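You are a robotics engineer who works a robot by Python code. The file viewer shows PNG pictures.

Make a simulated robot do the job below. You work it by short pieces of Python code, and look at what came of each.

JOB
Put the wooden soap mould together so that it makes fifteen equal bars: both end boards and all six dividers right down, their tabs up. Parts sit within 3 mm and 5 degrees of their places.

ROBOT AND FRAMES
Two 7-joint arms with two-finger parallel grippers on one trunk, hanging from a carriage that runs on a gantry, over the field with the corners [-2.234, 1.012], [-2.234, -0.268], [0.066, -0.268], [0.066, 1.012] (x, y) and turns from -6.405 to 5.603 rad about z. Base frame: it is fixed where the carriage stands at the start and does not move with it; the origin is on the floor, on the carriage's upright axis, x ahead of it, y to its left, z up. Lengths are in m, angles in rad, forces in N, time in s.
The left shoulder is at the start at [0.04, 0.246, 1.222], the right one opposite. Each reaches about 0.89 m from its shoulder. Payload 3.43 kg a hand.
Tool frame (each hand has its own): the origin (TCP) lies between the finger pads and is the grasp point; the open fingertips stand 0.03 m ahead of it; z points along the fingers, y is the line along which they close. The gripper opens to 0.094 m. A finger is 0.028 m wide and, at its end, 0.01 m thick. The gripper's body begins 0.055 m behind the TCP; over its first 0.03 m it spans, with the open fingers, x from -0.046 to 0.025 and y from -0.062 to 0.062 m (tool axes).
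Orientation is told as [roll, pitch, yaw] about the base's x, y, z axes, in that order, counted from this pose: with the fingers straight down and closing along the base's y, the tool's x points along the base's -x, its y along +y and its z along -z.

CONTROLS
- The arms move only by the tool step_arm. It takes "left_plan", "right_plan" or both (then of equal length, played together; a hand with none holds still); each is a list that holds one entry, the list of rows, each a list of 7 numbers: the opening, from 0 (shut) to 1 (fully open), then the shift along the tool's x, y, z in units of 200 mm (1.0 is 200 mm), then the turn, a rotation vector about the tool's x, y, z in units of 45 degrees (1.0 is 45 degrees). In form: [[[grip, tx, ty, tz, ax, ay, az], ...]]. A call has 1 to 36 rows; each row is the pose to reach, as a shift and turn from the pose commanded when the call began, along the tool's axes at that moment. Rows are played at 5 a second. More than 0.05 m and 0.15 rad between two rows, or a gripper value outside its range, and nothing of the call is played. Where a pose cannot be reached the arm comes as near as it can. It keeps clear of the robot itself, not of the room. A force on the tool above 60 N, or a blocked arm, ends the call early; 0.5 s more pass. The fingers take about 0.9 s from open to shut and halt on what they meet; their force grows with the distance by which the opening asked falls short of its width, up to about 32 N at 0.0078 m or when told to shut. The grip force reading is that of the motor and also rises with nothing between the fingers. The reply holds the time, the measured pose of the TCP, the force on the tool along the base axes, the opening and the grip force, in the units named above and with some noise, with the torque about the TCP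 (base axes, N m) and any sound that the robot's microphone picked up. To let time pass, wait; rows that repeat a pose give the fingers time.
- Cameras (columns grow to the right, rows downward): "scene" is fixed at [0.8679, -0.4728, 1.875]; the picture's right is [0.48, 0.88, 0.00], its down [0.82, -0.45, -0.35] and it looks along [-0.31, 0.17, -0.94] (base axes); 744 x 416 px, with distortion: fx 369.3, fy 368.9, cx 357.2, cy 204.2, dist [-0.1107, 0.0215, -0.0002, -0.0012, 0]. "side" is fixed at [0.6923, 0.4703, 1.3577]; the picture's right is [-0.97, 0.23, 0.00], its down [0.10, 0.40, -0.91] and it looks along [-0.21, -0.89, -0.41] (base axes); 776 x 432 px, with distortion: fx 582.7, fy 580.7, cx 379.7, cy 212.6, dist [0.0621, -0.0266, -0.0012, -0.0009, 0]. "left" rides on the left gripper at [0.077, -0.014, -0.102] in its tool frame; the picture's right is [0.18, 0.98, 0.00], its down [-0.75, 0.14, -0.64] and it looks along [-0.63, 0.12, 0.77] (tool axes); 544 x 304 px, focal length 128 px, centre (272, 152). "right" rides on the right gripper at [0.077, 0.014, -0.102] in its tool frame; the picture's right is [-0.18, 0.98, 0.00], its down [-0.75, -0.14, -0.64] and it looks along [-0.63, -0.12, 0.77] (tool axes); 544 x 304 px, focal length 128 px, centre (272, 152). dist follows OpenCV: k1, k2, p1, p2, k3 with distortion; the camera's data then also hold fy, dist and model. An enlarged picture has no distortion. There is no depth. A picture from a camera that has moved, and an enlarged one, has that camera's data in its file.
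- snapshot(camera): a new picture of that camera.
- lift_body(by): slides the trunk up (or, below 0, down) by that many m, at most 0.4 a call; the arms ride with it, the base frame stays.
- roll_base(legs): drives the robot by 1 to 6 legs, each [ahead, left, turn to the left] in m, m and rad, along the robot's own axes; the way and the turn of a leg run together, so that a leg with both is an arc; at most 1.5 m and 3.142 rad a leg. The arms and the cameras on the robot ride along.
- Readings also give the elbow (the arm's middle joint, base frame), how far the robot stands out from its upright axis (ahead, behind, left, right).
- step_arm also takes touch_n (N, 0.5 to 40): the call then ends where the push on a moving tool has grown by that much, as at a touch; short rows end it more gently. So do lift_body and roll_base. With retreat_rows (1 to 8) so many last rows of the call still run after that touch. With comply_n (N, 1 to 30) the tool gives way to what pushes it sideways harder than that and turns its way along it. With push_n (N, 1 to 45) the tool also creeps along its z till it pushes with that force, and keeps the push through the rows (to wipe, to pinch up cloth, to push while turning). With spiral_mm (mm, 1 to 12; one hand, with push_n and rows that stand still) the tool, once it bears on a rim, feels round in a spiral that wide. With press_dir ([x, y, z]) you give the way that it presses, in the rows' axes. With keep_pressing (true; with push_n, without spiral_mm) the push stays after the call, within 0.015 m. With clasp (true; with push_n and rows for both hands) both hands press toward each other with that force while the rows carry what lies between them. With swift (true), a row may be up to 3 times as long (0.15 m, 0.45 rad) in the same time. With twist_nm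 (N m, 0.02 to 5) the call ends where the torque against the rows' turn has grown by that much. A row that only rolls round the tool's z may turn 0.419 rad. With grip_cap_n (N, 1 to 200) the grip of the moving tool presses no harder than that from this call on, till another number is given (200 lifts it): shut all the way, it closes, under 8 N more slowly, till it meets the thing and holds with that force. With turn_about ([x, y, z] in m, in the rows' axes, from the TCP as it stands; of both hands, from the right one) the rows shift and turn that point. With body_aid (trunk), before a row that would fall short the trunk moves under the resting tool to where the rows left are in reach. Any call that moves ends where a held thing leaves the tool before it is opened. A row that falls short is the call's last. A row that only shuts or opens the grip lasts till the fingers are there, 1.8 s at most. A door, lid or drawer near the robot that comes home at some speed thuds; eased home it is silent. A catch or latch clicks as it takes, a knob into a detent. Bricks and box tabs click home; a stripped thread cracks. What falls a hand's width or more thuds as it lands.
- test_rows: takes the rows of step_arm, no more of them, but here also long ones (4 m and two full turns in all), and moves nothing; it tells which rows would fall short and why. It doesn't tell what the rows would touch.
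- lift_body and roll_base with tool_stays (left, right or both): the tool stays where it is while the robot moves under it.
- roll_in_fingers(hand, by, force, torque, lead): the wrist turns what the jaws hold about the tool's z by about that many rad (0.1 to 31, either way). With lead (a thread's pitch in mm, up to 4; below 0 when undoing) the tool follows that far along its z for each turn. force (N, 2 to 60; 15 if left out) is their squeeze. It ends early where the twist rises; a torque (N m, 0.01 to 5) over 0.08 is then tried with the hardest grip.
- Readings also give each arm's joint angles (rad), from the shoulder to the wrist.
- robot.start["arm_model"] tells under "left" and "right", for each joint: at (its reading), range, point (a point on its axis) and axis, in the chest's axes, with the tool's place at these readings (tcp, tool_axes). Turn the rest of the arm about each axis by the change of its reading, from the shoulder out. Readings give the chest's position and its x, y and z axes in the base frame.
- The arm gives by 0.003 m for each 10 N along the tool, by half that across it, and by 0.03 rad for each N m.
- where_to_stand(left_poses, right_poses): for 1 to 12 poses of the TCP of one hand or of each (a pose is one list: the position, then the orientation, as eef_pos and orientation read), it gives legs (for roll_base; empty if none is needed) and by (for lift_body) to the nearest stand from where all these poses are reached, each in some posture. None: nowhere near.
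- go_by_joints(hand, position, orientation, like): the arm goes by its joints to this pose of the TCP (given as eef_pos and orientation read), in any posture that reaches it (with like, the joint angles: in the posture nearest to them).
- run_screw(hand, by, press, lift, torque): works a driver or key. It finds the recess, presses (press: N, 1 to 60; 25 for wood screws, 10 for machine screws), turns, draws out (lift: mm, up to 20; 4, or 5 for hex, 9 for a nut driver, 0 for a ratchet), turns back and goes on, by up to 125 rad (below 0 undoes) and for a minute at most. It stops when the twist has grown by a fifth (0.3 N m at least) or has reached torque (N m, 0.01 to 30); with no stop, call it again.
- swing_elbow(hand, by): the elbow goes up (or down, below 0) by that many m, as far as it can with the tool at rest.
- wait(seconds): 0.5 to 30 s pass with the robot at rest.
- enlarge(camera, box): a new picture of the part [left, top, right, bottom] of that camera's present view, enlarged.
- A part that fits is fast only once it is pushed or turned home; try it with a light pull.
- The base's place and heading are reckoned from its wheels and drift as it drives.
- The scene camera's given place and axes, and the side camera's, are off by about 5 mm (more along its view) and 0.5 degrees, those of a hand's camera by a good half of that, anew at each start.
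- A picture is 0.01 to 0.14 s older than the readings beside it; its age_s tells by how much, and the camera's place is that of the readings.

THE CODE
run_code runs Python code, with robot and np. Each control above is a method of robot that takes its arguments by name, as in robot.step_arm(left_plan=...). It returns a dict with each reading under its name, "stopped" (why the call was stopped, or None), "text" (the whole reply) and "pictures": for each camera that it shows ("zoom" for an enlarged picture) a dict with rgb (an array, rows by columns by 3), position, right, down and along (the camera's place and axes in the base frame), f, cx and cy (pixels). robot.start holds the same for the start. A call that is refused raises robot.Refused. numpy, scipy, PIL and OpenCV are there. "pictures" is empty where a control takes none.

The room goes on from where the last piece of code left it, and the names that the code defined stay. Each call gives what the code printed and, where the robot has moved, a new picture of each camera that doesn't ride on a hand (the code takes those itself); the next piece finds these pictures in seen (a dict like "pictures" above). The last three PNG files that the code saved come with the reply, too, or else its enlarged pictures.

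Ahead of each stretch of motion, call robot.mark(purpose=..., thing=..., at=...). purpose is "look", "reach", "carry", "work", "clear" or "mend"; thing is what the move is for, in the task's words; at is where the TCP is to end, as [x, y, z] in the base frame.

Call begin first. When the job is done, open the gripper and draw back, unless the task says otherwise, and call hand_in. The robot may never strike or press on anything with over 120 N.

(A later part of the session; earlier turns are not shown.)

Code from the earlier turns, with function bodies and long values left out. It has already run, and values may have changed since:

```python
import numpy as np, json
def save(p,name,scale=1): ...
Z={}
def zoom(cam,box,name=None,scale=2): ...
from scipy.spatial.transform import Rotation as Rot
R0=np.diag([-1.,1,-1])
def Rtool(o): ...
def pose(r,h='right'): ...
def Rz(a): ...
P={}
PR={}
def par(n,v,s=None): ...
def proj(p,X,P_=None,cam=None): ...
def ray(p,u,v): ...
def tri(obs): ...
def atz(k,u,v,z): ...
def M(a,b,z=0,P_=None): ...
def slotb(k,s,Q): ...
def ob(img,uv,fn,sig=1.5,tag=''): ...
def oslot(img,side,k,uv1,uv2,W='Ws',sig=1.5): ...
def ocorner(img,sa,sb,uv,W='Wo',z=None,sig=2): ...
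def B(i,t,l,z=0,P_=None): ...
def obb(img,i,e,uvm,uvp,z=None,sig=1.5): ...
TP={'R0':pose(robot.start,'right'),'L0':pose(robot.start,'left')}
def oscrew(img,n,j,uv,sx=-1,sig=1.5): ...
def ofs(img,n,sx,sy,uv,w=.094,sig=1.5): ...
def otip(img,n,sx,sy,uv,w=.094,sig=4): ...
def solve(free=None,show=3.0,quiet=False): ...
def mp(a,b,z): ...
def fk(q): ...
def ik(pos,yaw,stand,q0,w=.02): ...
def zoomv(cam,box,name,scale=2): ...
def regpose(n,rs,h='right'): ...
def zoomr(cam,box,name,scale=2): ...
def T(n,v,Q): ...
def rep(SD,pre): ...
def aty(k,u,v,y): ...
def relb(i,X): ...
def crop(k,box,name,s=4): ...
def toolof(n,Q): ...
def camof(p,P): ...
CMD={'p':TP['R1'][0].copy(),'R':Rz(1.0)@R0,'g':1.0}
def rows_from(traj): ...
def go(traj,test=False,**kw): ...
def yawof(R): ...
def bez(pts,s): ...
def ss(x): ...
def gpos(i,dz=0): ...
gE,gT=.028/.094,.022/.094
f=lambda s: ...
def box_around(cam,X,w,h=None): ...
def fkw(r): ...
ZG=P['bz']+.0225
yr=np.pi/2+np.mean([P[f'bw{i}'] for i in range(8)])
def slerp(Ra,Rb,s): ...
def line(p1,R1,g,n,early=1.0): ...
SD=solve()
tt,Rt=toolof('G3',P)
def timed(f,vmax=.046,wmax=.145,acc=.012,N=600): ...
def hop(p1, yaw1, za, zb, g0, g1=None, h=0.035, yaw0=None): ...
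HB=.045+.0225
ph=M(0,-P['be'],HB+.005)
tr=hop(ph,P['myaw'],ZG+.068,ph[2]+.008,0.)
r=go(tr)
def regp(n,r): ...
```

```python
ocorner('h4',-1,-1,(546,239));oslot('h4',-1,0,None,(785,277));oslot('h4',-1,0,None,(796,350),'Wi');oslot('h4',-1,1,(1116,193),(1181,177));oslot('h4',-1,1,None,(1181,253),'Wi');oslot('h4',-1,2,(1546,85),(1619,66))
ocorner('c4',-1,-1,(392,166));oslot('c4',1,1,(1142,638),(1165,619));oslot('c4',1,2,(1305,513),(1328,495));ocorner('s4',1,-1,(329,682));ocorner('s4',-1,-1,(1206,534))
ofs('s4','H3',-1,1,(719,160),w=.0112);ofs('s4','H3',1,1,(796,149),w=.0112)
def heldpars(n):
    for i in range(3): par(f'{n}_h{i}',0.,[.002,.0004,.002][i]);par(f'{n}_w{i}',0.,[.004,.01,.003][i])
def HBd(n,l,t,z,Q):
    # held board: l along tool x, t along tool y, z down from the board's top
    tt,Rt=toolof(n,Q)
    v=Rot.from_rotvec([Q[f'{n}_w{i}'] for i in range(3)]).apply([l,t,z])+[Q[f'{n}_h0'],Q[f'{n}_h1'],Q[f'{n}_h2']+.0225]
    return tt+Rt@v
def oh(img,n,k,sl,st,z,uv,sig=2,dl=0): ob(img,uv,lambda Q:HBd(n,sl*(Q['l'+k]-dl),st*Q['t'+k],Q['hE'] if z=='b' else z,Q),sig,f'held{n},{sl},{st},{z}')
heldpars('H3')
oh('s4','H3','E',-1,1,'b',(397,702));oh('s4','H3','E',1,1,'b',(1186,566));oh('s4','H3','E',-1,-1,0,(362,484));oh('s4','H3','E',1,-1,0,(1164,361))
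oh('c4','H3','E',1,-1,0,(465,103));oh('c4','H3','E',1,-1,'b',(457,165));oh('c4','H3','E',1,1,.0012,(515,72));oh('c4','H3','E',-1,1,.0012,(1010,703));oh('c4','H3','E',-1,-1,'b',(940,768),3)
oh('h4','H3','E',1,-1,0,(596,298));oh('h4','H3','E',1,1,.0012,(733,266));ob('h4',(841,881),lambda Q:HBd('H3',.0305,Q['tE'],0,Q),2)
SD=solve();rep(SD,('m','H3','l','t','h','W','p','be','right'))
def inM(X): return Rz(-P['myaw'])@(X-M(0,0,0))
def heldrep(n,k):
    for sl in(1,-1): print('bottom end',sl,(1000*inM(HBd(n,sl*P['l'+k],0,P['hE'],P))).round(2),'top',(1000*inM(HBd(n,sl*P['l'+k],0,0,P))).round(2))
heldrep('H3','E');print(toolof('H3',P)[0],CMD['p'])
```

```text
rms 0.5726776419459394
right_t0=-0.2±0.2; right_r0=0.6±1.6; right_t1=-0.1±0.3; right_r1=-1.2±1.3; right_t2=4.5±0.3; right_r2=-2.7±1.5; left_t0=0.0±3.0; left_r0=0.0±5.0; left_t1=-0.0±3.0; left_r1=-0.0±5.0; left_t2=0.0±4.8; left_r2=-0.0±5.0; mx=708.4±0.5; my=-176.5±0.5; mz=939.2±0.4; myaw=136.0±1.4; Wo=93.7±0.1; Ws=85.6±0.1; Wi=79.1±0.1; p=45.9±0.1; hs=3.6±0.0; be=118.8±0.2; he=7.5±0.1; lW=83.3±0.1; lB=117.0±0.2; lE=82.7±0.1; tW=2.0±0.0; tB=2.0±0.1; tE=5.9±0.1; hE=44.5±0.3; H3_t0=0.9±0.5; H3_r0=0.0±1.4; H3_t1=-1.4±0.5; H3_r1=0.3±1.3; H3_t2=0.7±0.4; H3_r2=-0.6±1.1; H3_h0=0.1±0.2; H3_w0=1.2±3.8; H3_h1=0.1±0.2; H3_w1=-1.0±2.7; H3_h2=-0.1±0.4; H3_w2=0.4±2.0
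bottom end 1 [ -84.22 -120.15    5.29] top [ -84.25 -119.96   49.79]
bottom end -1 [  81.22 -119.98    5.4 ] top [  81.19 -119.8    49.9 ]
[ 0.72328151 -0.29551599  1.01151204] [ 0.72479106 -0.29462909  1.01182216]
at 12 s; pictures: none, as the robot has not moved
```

```python
def insert(da,db,dyaw,gap,touch=7,extra=.002,depth=.0448,**kw):
    p0=CMD['p'].copy();d=Rz(P['myaw'])@np.array([da,db,0]);R1=Rz(dyaw)@CMD['R'];CMD['yaw']+=dyaw
    tot=gap+depth+extra
    zs=[gap*.2,gap*.55,gap,gap+.003]+list(np.arange(gap+.0075,tot-.004,.005))+[tot-.003,tot-.001,tot]
    tr=[(p0+d*(.8 if k==0 else 1)-[0,0,z],R1,0.) for k,z in enumerate(zs)]
    r=go(tr,touch_n=touch,**kw)
    print('TCP in mould',(1000*inM(pose(r)[0])).round(1))
    return r
r=insert(.0013,.0011,-.0005,.0053)
regp('I3',r)
zoomr('side',box_around('side',M(0,-P['be'],0),200),'s5')
zoomr('right',[200,0,340,110],'h5',3);Z['h5']['tp']='I3'
```

```text
t 16.0 stop stopped in row 15 (right hand): the force on the tool changed by as much as was asked; the commanded pose now lies on the row's line, as far along as the tool got pos [0.7254, -0.2945, 0.9619] [0.0, -0.004, 0.135] err [-0.5 -1.1  2.2] [ 0.5 -4.   0.2] F [-0.9, -0.4, 1.2] [0.01, -0.08, -0.05] w 0.0112 32.0 q [0.391, 1.96, -0.75, 1.874, -1.15, 0.243, 2.576]
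  > right joints allow a turn about the tool's z of: [0.349, -5.934]
  > stopped in row 15 (right hand): the force on the tool changed by as much as was asked; the commanded pose now lies on the row's line, as far along as the tool got
TCP in mould [   0.8 -119.2   22.7]
at 16 s; pictures: scene, side, s5.png, h5.png
```

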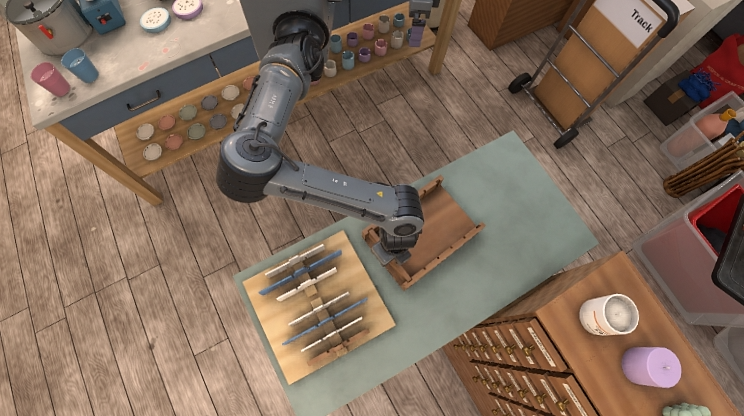

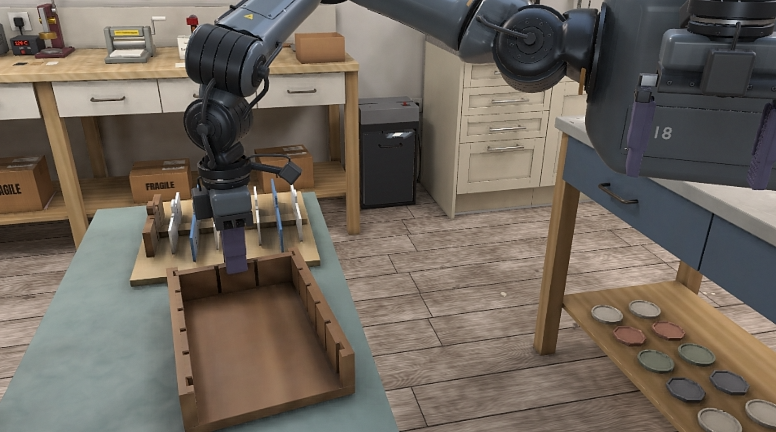

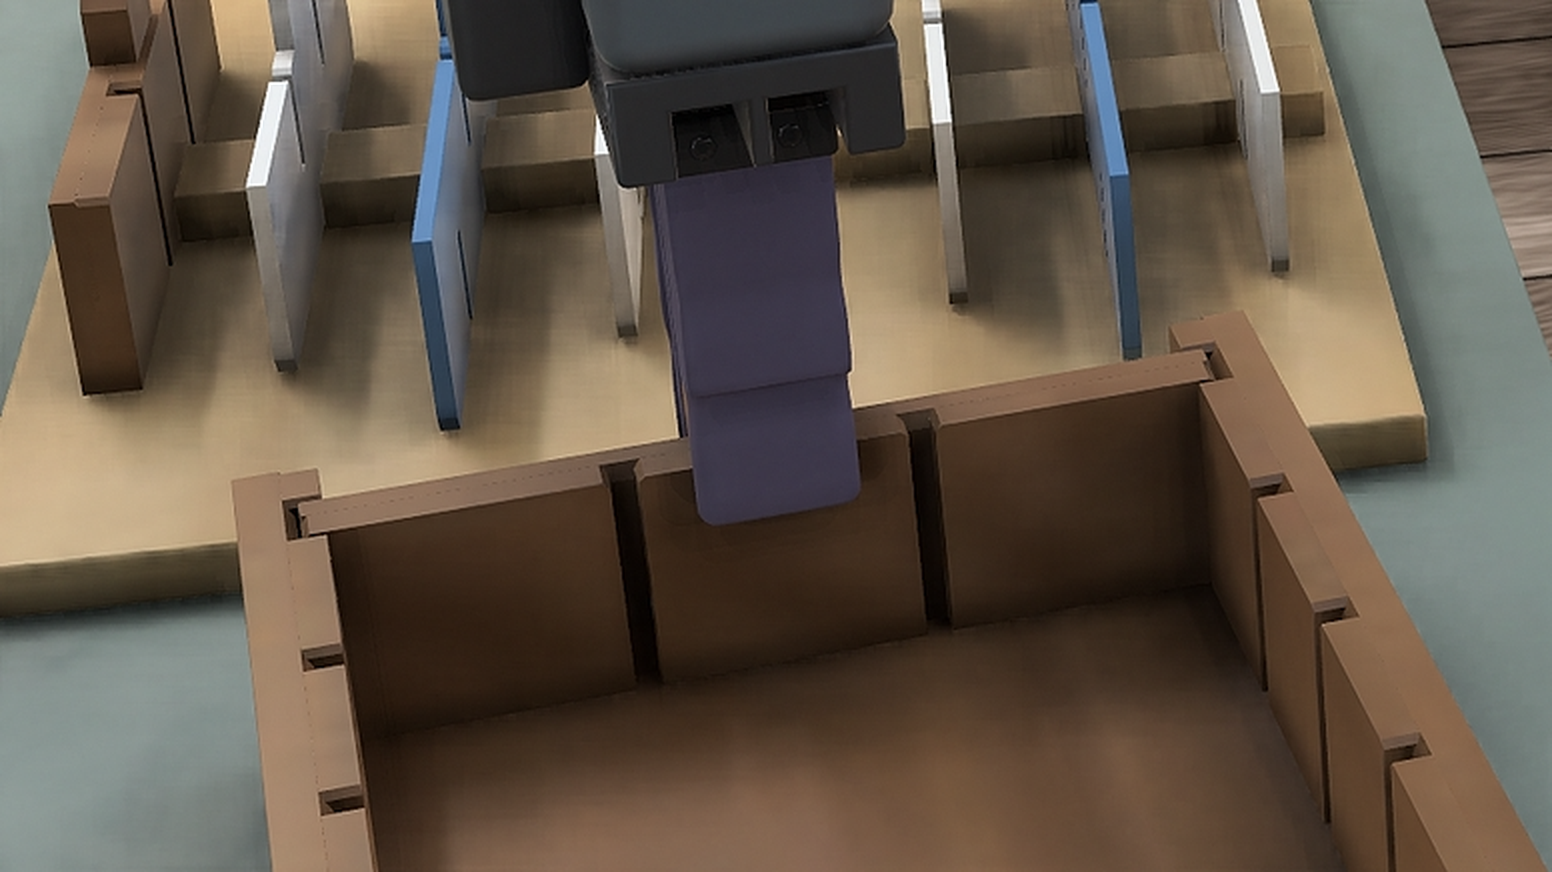

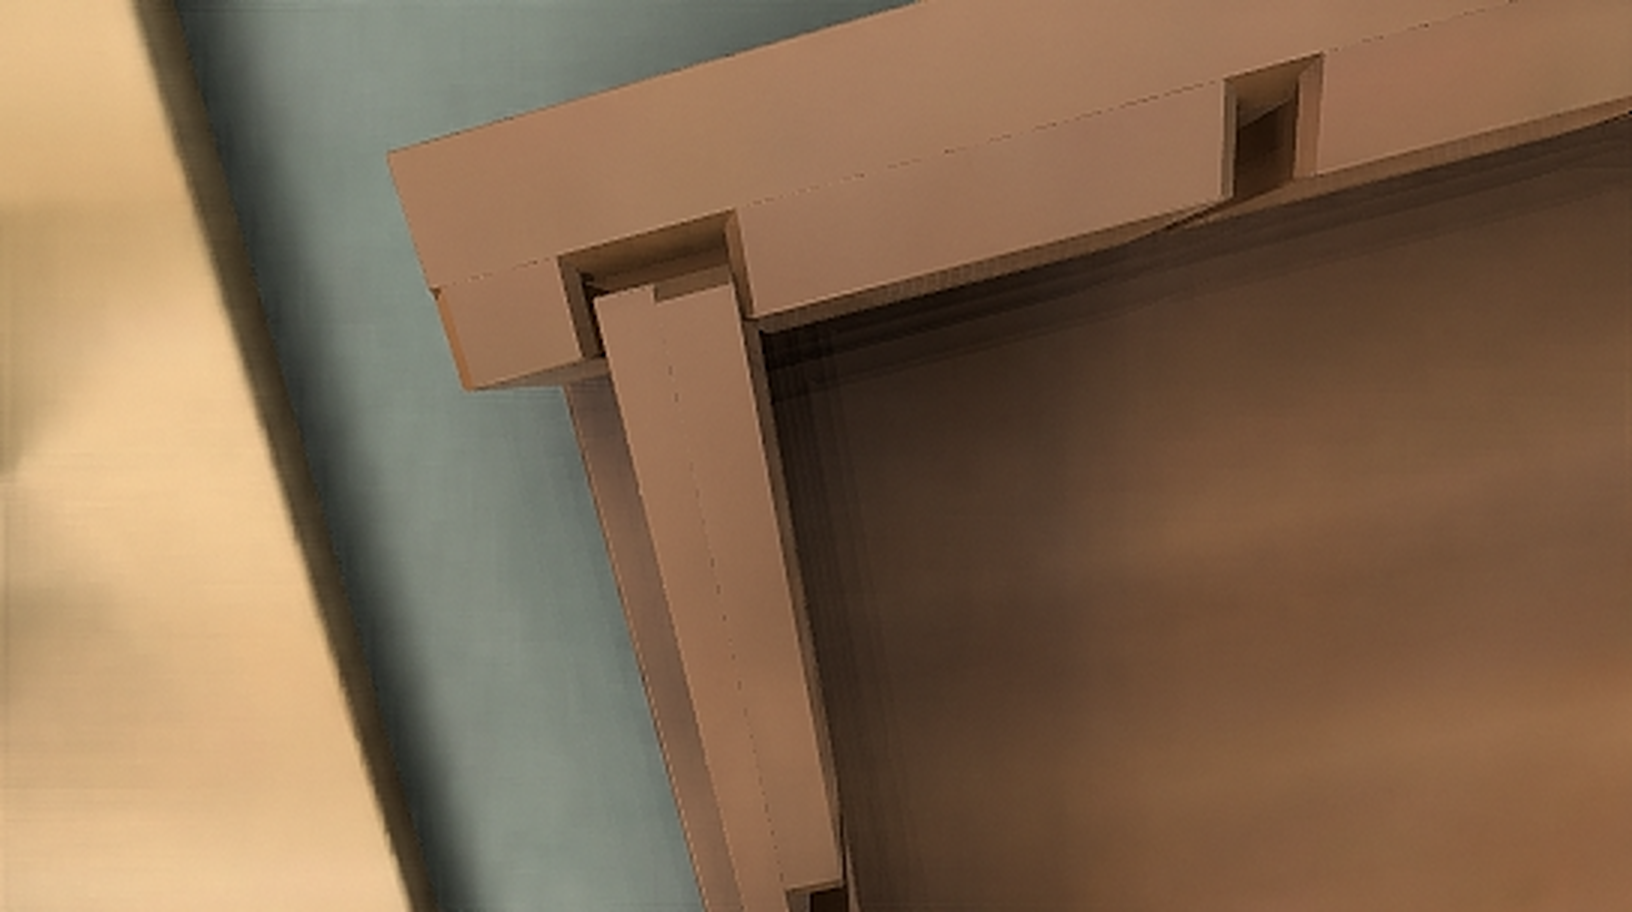

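```python
_go=go
def go(traj,test=False,**kw):
    r=_go(traj,test,**kw)
    if not test and r['stopped'] and 'touch_n' in kw:
        CMD['p']=np.r_[traj[-1][0][:2],r['right_eef_pos'][2]];CMD['R']=traj[-1][1].copy()
    return r
CMD['p']=np.array([.7248,-.2940,.9619]);CMD['R']=Rz(CMD['yaw'])@R0
ocorner('h5',-1,-1,(388,154));oslot('h5',-1,0,(556,256),(736,209));oslot('h5',-1,0,(582,359),(757,317),'Wi');oslot('h5',-1,1,(1225,79),(1323,53));oslot('h5',-1,1,(1221,199),(1316,176),'Wi')
ofs('s5','I3',-1,1,(702,146),w=.0112);ofs('s5','I3',1,1,(789,134),w=.0112)
print('mould corners in s5',proj(Z['s5'],M(P['Wo'],-P['L'])),proj(Z['s5'],M(-P['Wo'],-P['L'])),'seen (232,480) (1243,310)')
ZG=P['bz']+.0225
def clear(thing,g,rise=.036):
    p,R=CMD['p'].copy(),CMD['R'].copy()
    robot.mark(purpose='clear',thing=thing,at=list(p+[0,0,rise]))
    return go([(p,R,g),(p+[0,0,rise*.25],R,g),(p+[0,0,rise*.7],R,g),(p+[0,0,rise],R,g)])
def reachpath(i,g):
    p0=CMD['p'].copy();Ra=CMD['R'].copy();y0=CMD['yaw'];g0=CMD['g'];p1=gpos(i);b=p1+[0,0,.034];top=max(p0[2],b[2])+.03
    def f(s):
        if s>.85: return b+(p1-b)*(s-.85)/.15,Rz(yr)@R0,g
        u=s/.85;e=ss(u)
        return bez([p0,np.r_[p0[:2],top],np.r_[b[:2],top],b],u),Rz(y0+(yr-y0)*e)@R0,g0+(g-g0)*e
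    return timed(f)
def reach(i,g,thing):
    tr=reachpath(i,g)
    t=go(tr,test=True)['text']
    if 'every row' not in t: print(t);raise RuntimeError
    robot.mark(purpose='reach',thing=thing,at=list(gpos(i)))
    r=go(tr);CMD['yaw']=yr;return r
r=clear('first end board',gE)
assert not r['stopped'] and r['right_gripper_width']>.02
r=reach(7,gE,'second end board');regp('G7',r)
zoomr('side',box_around('side',gpos(7,.02),180),'s6')
zoomr('right',[200,0,340,150],'h6',3);Z['h6']['tp']='G7'
```

```text
mould corners in s5 [232.07053546 480.21204328] [1242.25789709  309.81716314] seen (232,480) (1243,310)
t 18.0 stop None pos [0.7247, -0.2939, 0.9987] [0.0, -0.004, 0.135] err [-0.1  0.1  0.8] [ 0.5 -4.   0.2] F [-0.1, -0.7, -0.4] [0.03, -0.02, 0.01] w 0.0281 0.2 q [0.412, 2.009, -0.695, 1.888, -1.211, 0.3, 2.574]
  > right joints allow a turn about the tool's z of: [0.349, -5.934]
t 21.4 stop None pos [0.862, -0.5152, 0.9572] [0.001, -0.002, 1.565] err [ 0.1 -0.1 -1.5] [ 2.  1. -2.] F [0.6, -0.2, -0.1] [0.04, 0.0, -0.02] w 0.0281 0.1 q [-0.056, 1.962, -0.96, 1.08, -0.75, 0.785, 0.675]
  > right joints allow a turn about the tool's z of: [2.793, -5.061]
at 21 s; pictures: scene, side, s6.png, h6.png
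```

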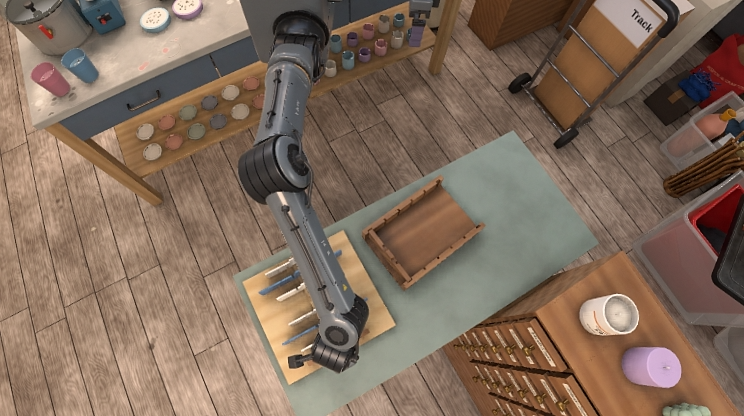

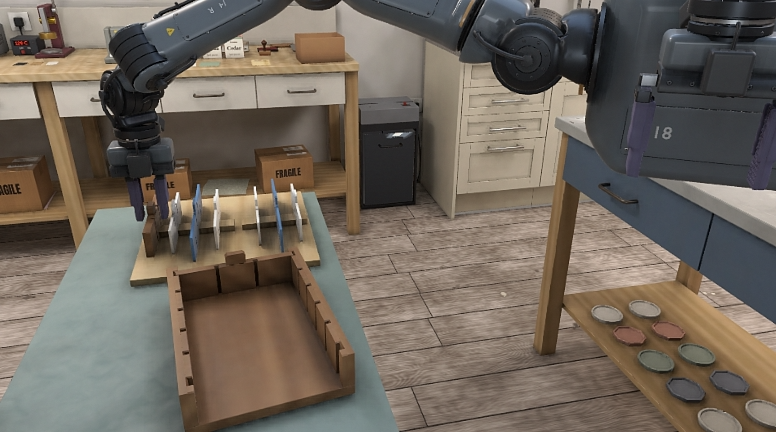

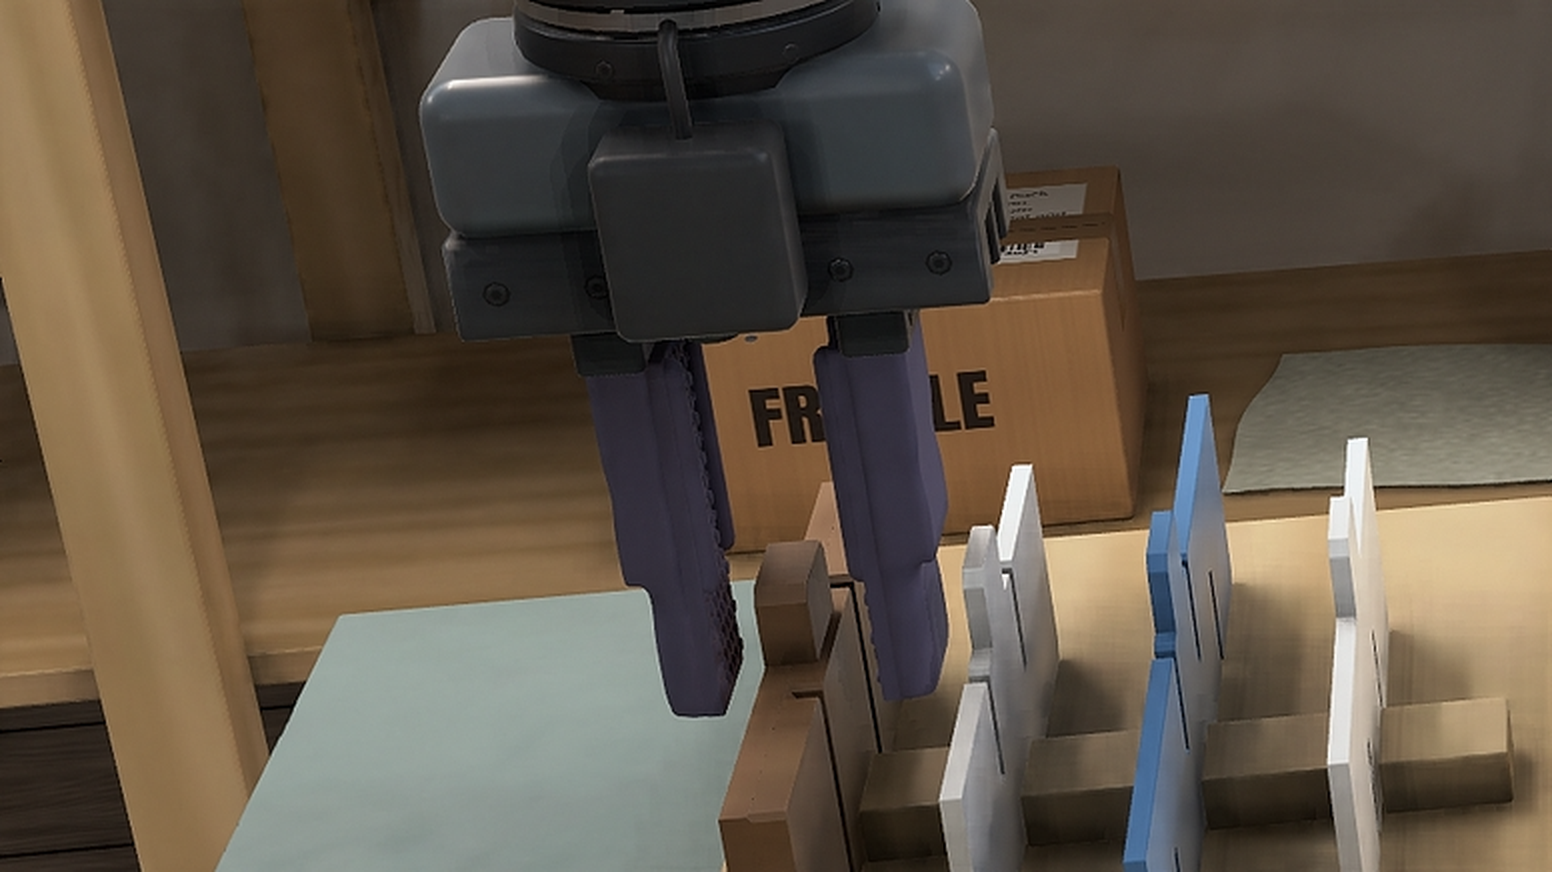

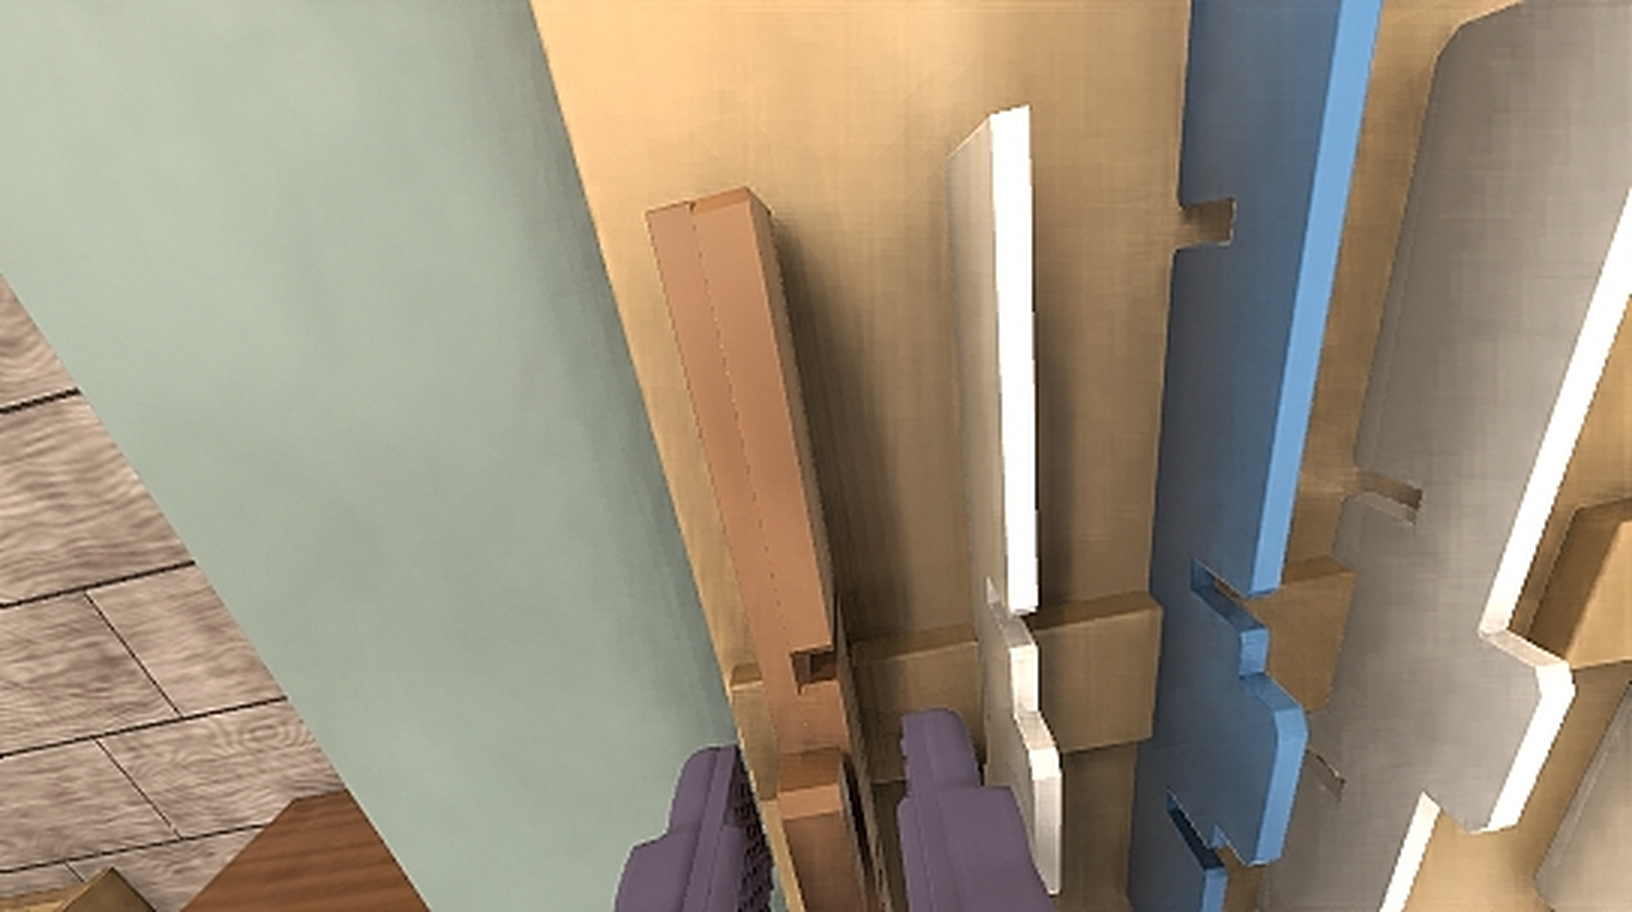

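```python
for j,uv in zip((-2,1,2),((496,294),(840,269),(938,262))): oscrew('s6','G7',j,uv)
obb('h6',6,-1,(1029,104),(991,113));obb('h6',7,-1,None,(645,213))
ob('h6',(1037,607),lambda Q:B(6,-.002,-.030,0,Q),2);ob('h6',(1279,590),lambda Q:B(5,-.002,-.0262,0,Q),2)
SD=solve();rep(SD,('m','G7'))
tt,Rt=toolof('G7',P);off=Rt.T@(B(7,0,0)-tt);print('board in tool',off,Rot.from_matrix(Rt@R0.T).as_euler('xyz'))
def grip():
    r=go([(CMD['p'].copy(),CMD['R'].copy(),0.)]);return r
def carry(a,b,yaw,off,thing,gap=.005,lift=.068,top=0.):
    Rp=Rz(yaw)@R0
    ph=M(a,b,top+gap+.0448+off[2])-Rp@np.array([off[0],0,0])
    tr=hop(ph,yaw,CMD['p'][2]+lift,ph[2]+.012,0.)
    t=go(tr,test=True)['text']
    if 'every row' not in t: print(t);raise RuntimeError
    robot.mark(purpose='carry',thing=thing,at=list(M(a,b,off[2])))
    r=go(tr);CMD['yaw']=yaw;return r
r=grip()
assert .008<r['right_gripper_width']<.014
r=carry(0,P['be'],P['myaw']+np.pi,off,'second end board');regp('H7',r)
zoomr('side',box_around('side',M(0,P['be'],.04),290),'s7')
zoomr('scene',box_around('scene',M(0,P['be'],.04),124),'c7')
zoomr('right',[200,0,340,110],'h7',3);Z['h7']['tp']='H7'
```

```text
rms 0.5862080625361916
mx=708.6±0.4; my=-176.8±0.4; mz=939.2±0.4; myaw=135.8±1.3; G7_t0=-0.1±0.4; G7_r0=0.2±1.4; G7_t1=0.4±0.5; G7_r1=-0.4±1.3; G7_t2=0.0±0.4; G7_r2=-0.1±1.3
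board in tool [ 0.00088008 -0.00013235  0.02106882] [ 6.42610785e-04 -2.19644289e-03  1.56489306e+00]
t 22.4 stop None pos [0.8618, -0.5165, 0.9585] [0.0, -0.002, 1.565] err [-0.1 -1.4 -0.2] [ 2. -0. -2.] F [-0.1, -0.1, 0.2] [-0.03, -0.02, 0.0] w 0.0112 32.1 q [-0.054, 1.962, -0.96, 1.082, -0.75, 0.785, 0.675]
  > right joints allow a turn about the tool's z of: [2.793, -5.061]
t 26.9 stop None pos [0.6925, -0.0594, 1.0105] [-0.003, -0.003, -3.01] err [ 0.9 -0.2  0.4] [ 2.6  3.4 -4.2] F [-0.3, 1.7, -0.1] [-0.03, 0.01, -0.01] w 0.0112 31.8 q [-0.595, 2.337, 0.209, 1.777, -0.916, 0.497, -0.005]
  > right joints allow a turn about the tool's z of: [3.142, -3.142]
at 27 s; pictures: scene, side, s7.png, c7.png, h7.png
```

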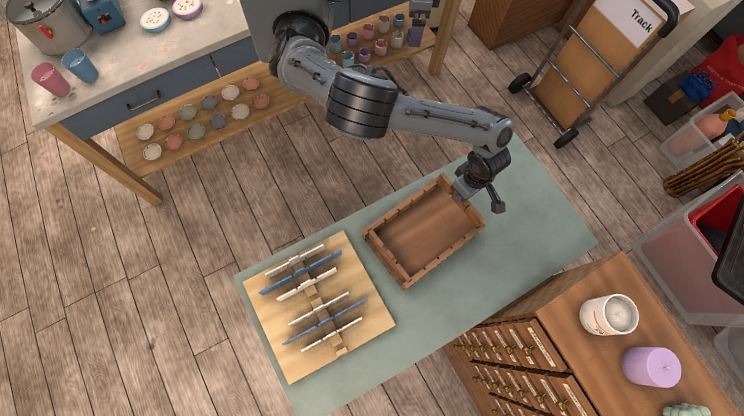

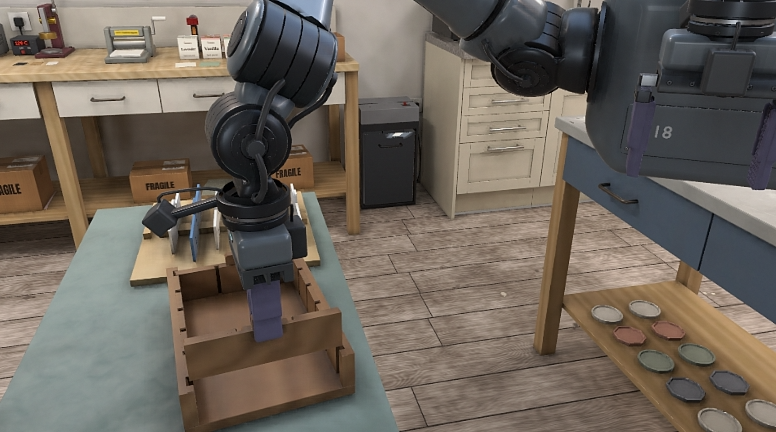

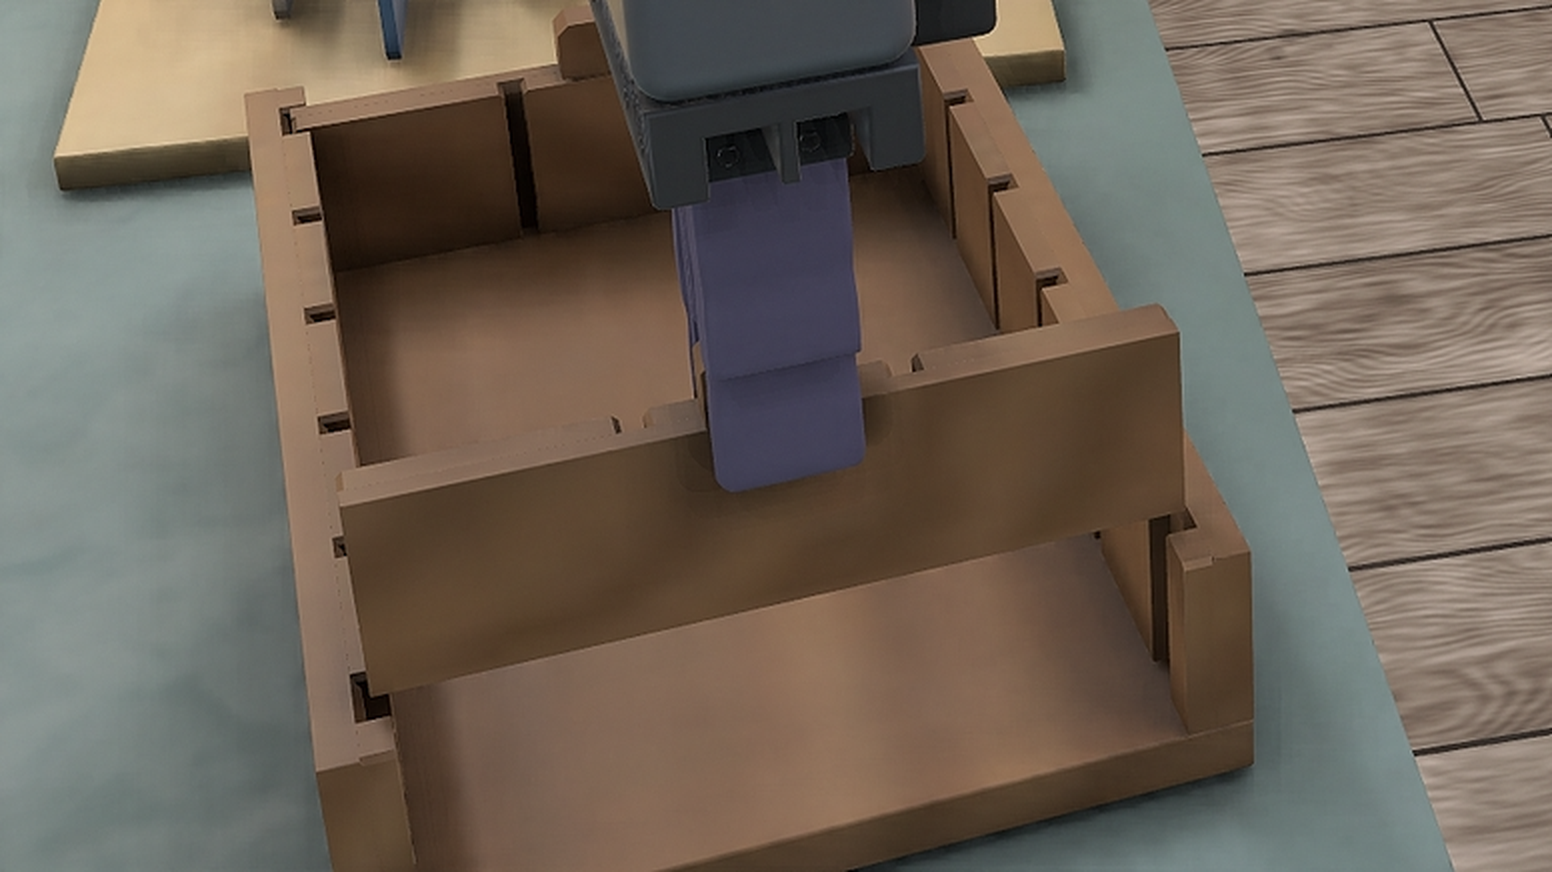

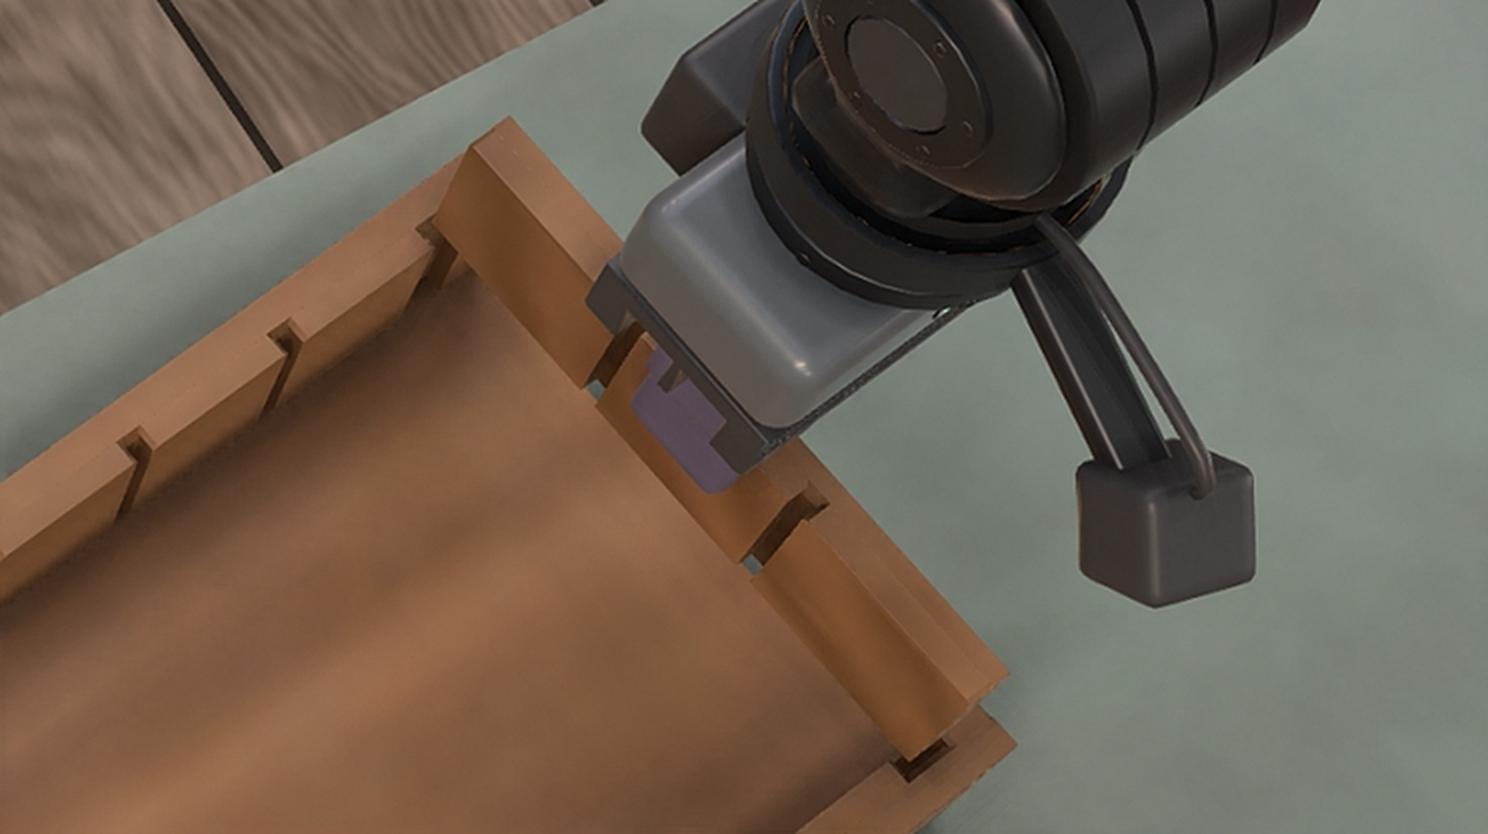

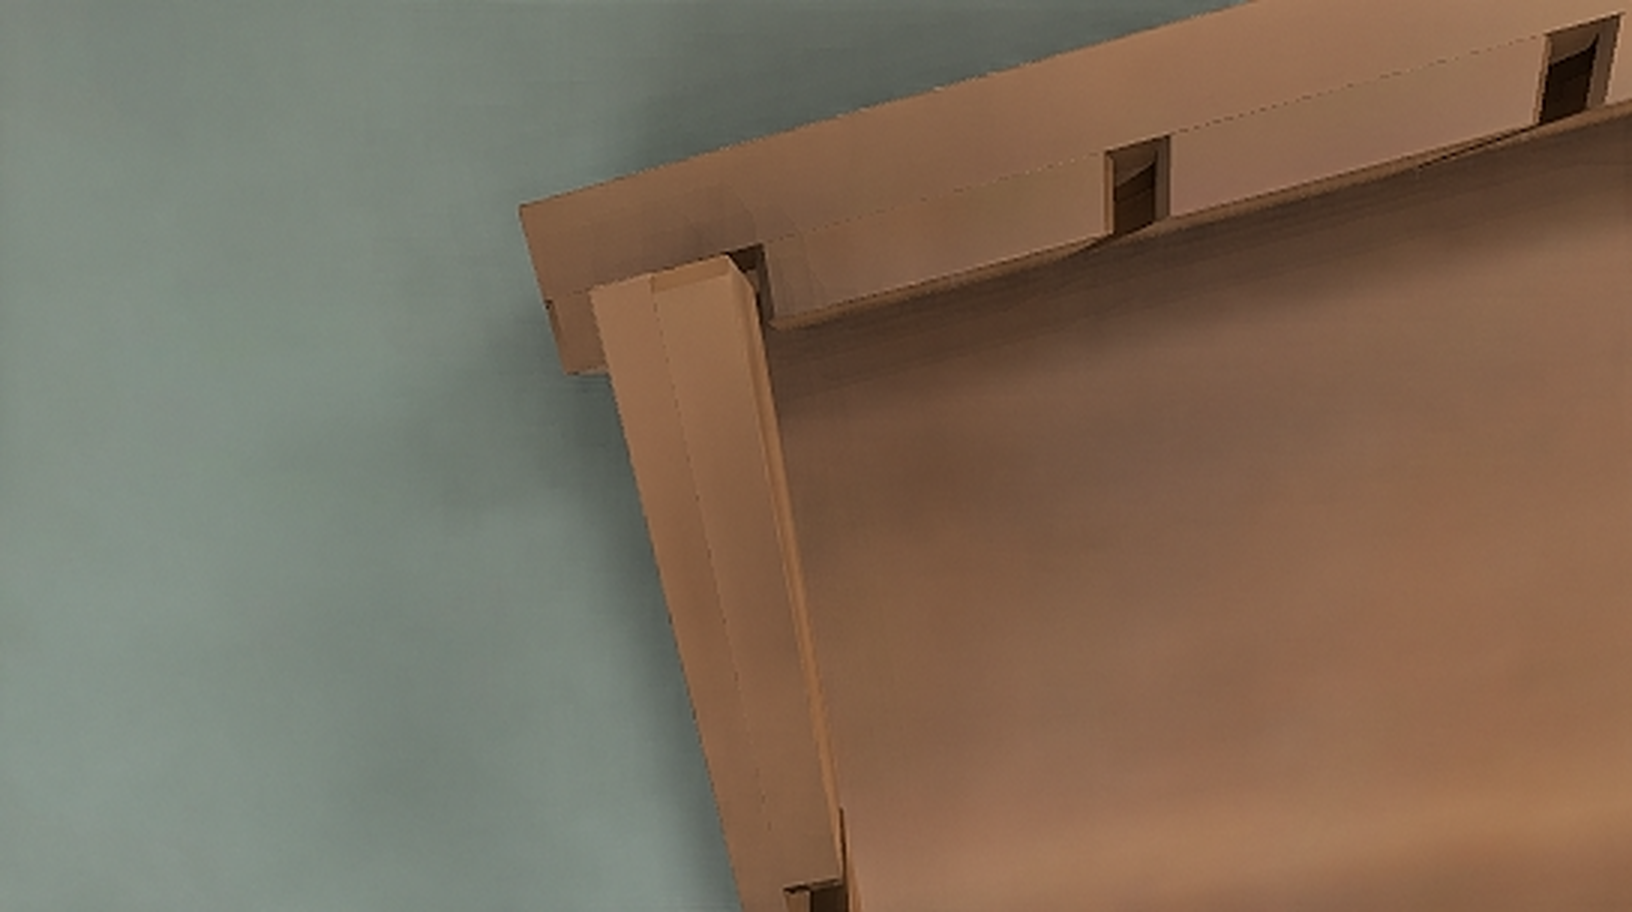

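```python
heldpars('H7')
oh('s7','H7','E',1,-1,0,(340,507));oh('s7','H7','E',-1,-1,0,(1179,332));oh('s7','H7','E',1,-1,'b',(372,697));oh('s7','H7','E',-1,-1,'b',(1184,510))
ocorner('s7',1,1,(316,771));ocorner('s7',-1,1,(1250,552));ocorner('s7',1,-1,(244,94))
oh('c7','H7','E',-1,-1,0,(510,115));oh('c7','H7','E',1,-1,0,(1010,675));oh('c7','H7','E',-1,1,.0012,(472,143));oh('c7','H7','E',1,1,.0012,(970,703),3);oh('c7','H7','E',-1,1,'b',(435,221));oh('c7','H7','E',1,1,'b',(908,760));ocorner('c7',1,1,(1017,744))
oh('h7','H7','E',1,-1,0,(590,290));oh('h7','H7','E',1,1,.0012,(727,255))
ocorner('h7',1,1,(519,205));oslot('h7',1,5,(763,243),None);oslot('h7',1,4,(1170,134),(1106,151));oslot('h7',1,4,(1170,215),None,'Wi');oslot('h7',1,3,(1622,13),(1547,33))
ofs('s7','H7',1,-1,(727,155),w=.0112);ofs('s7','H7',-1,-1,(811,140),w=.0112)
SD=solve();rep(SD,('m','H7','l','t','h','W','p','be','right'))
heldrep('H7','E');print(toolof('H7',P)[0],CMD['p'],Rot.from_matrix(toolof('H7',P)[1]@CMD['R'].T).as_rotvec())
```

```text
rms 0.5819336624980262
right_t0=-0.2±0.2; right_r0=-0.2±1.5; right_t1=-0.4±0.2; right_r1=-1.5±1.1; right_t2=4.3±0.3; right_r2=-2.0±1.3; left_t0=0.0±3.0; left_r0=-0.0±5.0; left_t1=0.0±3.0; left_r1=0.0±5.0; left_t2=0.0±4.8; left_r2=0.0±5.0; mx=708.8±0.4; my=-176.8±0.4; mz=939.3±0.4; myaw=135.2±1.2; Wo=93.7±0.1; Ws=85.6±0.1; Wi=79.1±0.1; p=45.9±0.1; hs=3.6±0.0; be=118.8±0.1; he=7.6±0.1; lW=83.3±0.1; lB=117.1±0.1; lE=82.7±0.1; tW=2.0±0.0; tB=2.0±0.1; tE=5.8±0.1; hE=44.6±0.2; H7_t0=-1.3±0.5; H7_r0=-0.1±1.3; H7_t1=0.1±0.4; H7_r1=-0.2±1.2; H7_t2=-0.8±0.3; H7_r2=-1.0±1.0; H7_h0=0.9±0.2; H7_w0=2.1±3.7; H7_h1=-0.1±0.2; H7_w1=0.5±2.6; H7_h2=-1.0±0.4; H7_w2=1.8±1.9
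bottom end 1 [ 81.88 118.59   4.09] top [ 81.98 118.37  48.67]
bottom end -1 [-83.56 119.66   4.46] top [-83.46 119.43  49.04]
[ 0.691224   -0.05929847  1.00969245] [ 0.69161536 -0.05919151  1.01009274] [ 0.0025111   0.00316516 -0.00516257]
at 27 s; pictures: none, as the robot has not moved
```

```python
r=insert(.0007,-.0003,.0055,.0042)
regp('I7',r)
zoomr('side',box_around('side',M(0,P['be'],0),260),'s8')
zoomr('right',[200,0,340,110],'h8',3);Z['h8']['tp']='I7'
```

```text
t 30.2 stop None pos [0.6937, -0.0582, 0.9611] [0.002, -0.002, -3.003] err [1.4 1.2 2. ] [-2.3  1.7 -2.7] F [-1.4, -0.8, 5.6] [-0.12, 0.19, -0.16] w 0.0112 31.7 q [-0.719, 2.325, 0.22, 1.759, -0.841, 0.422, 0.007]
  > right joints allow a turn about the tool's z of: [3.142, -3.142]
TCP in mould [  1.  119.5  21.8]
at 30 s; pictures: scene, side, s8.png, h8.png
```

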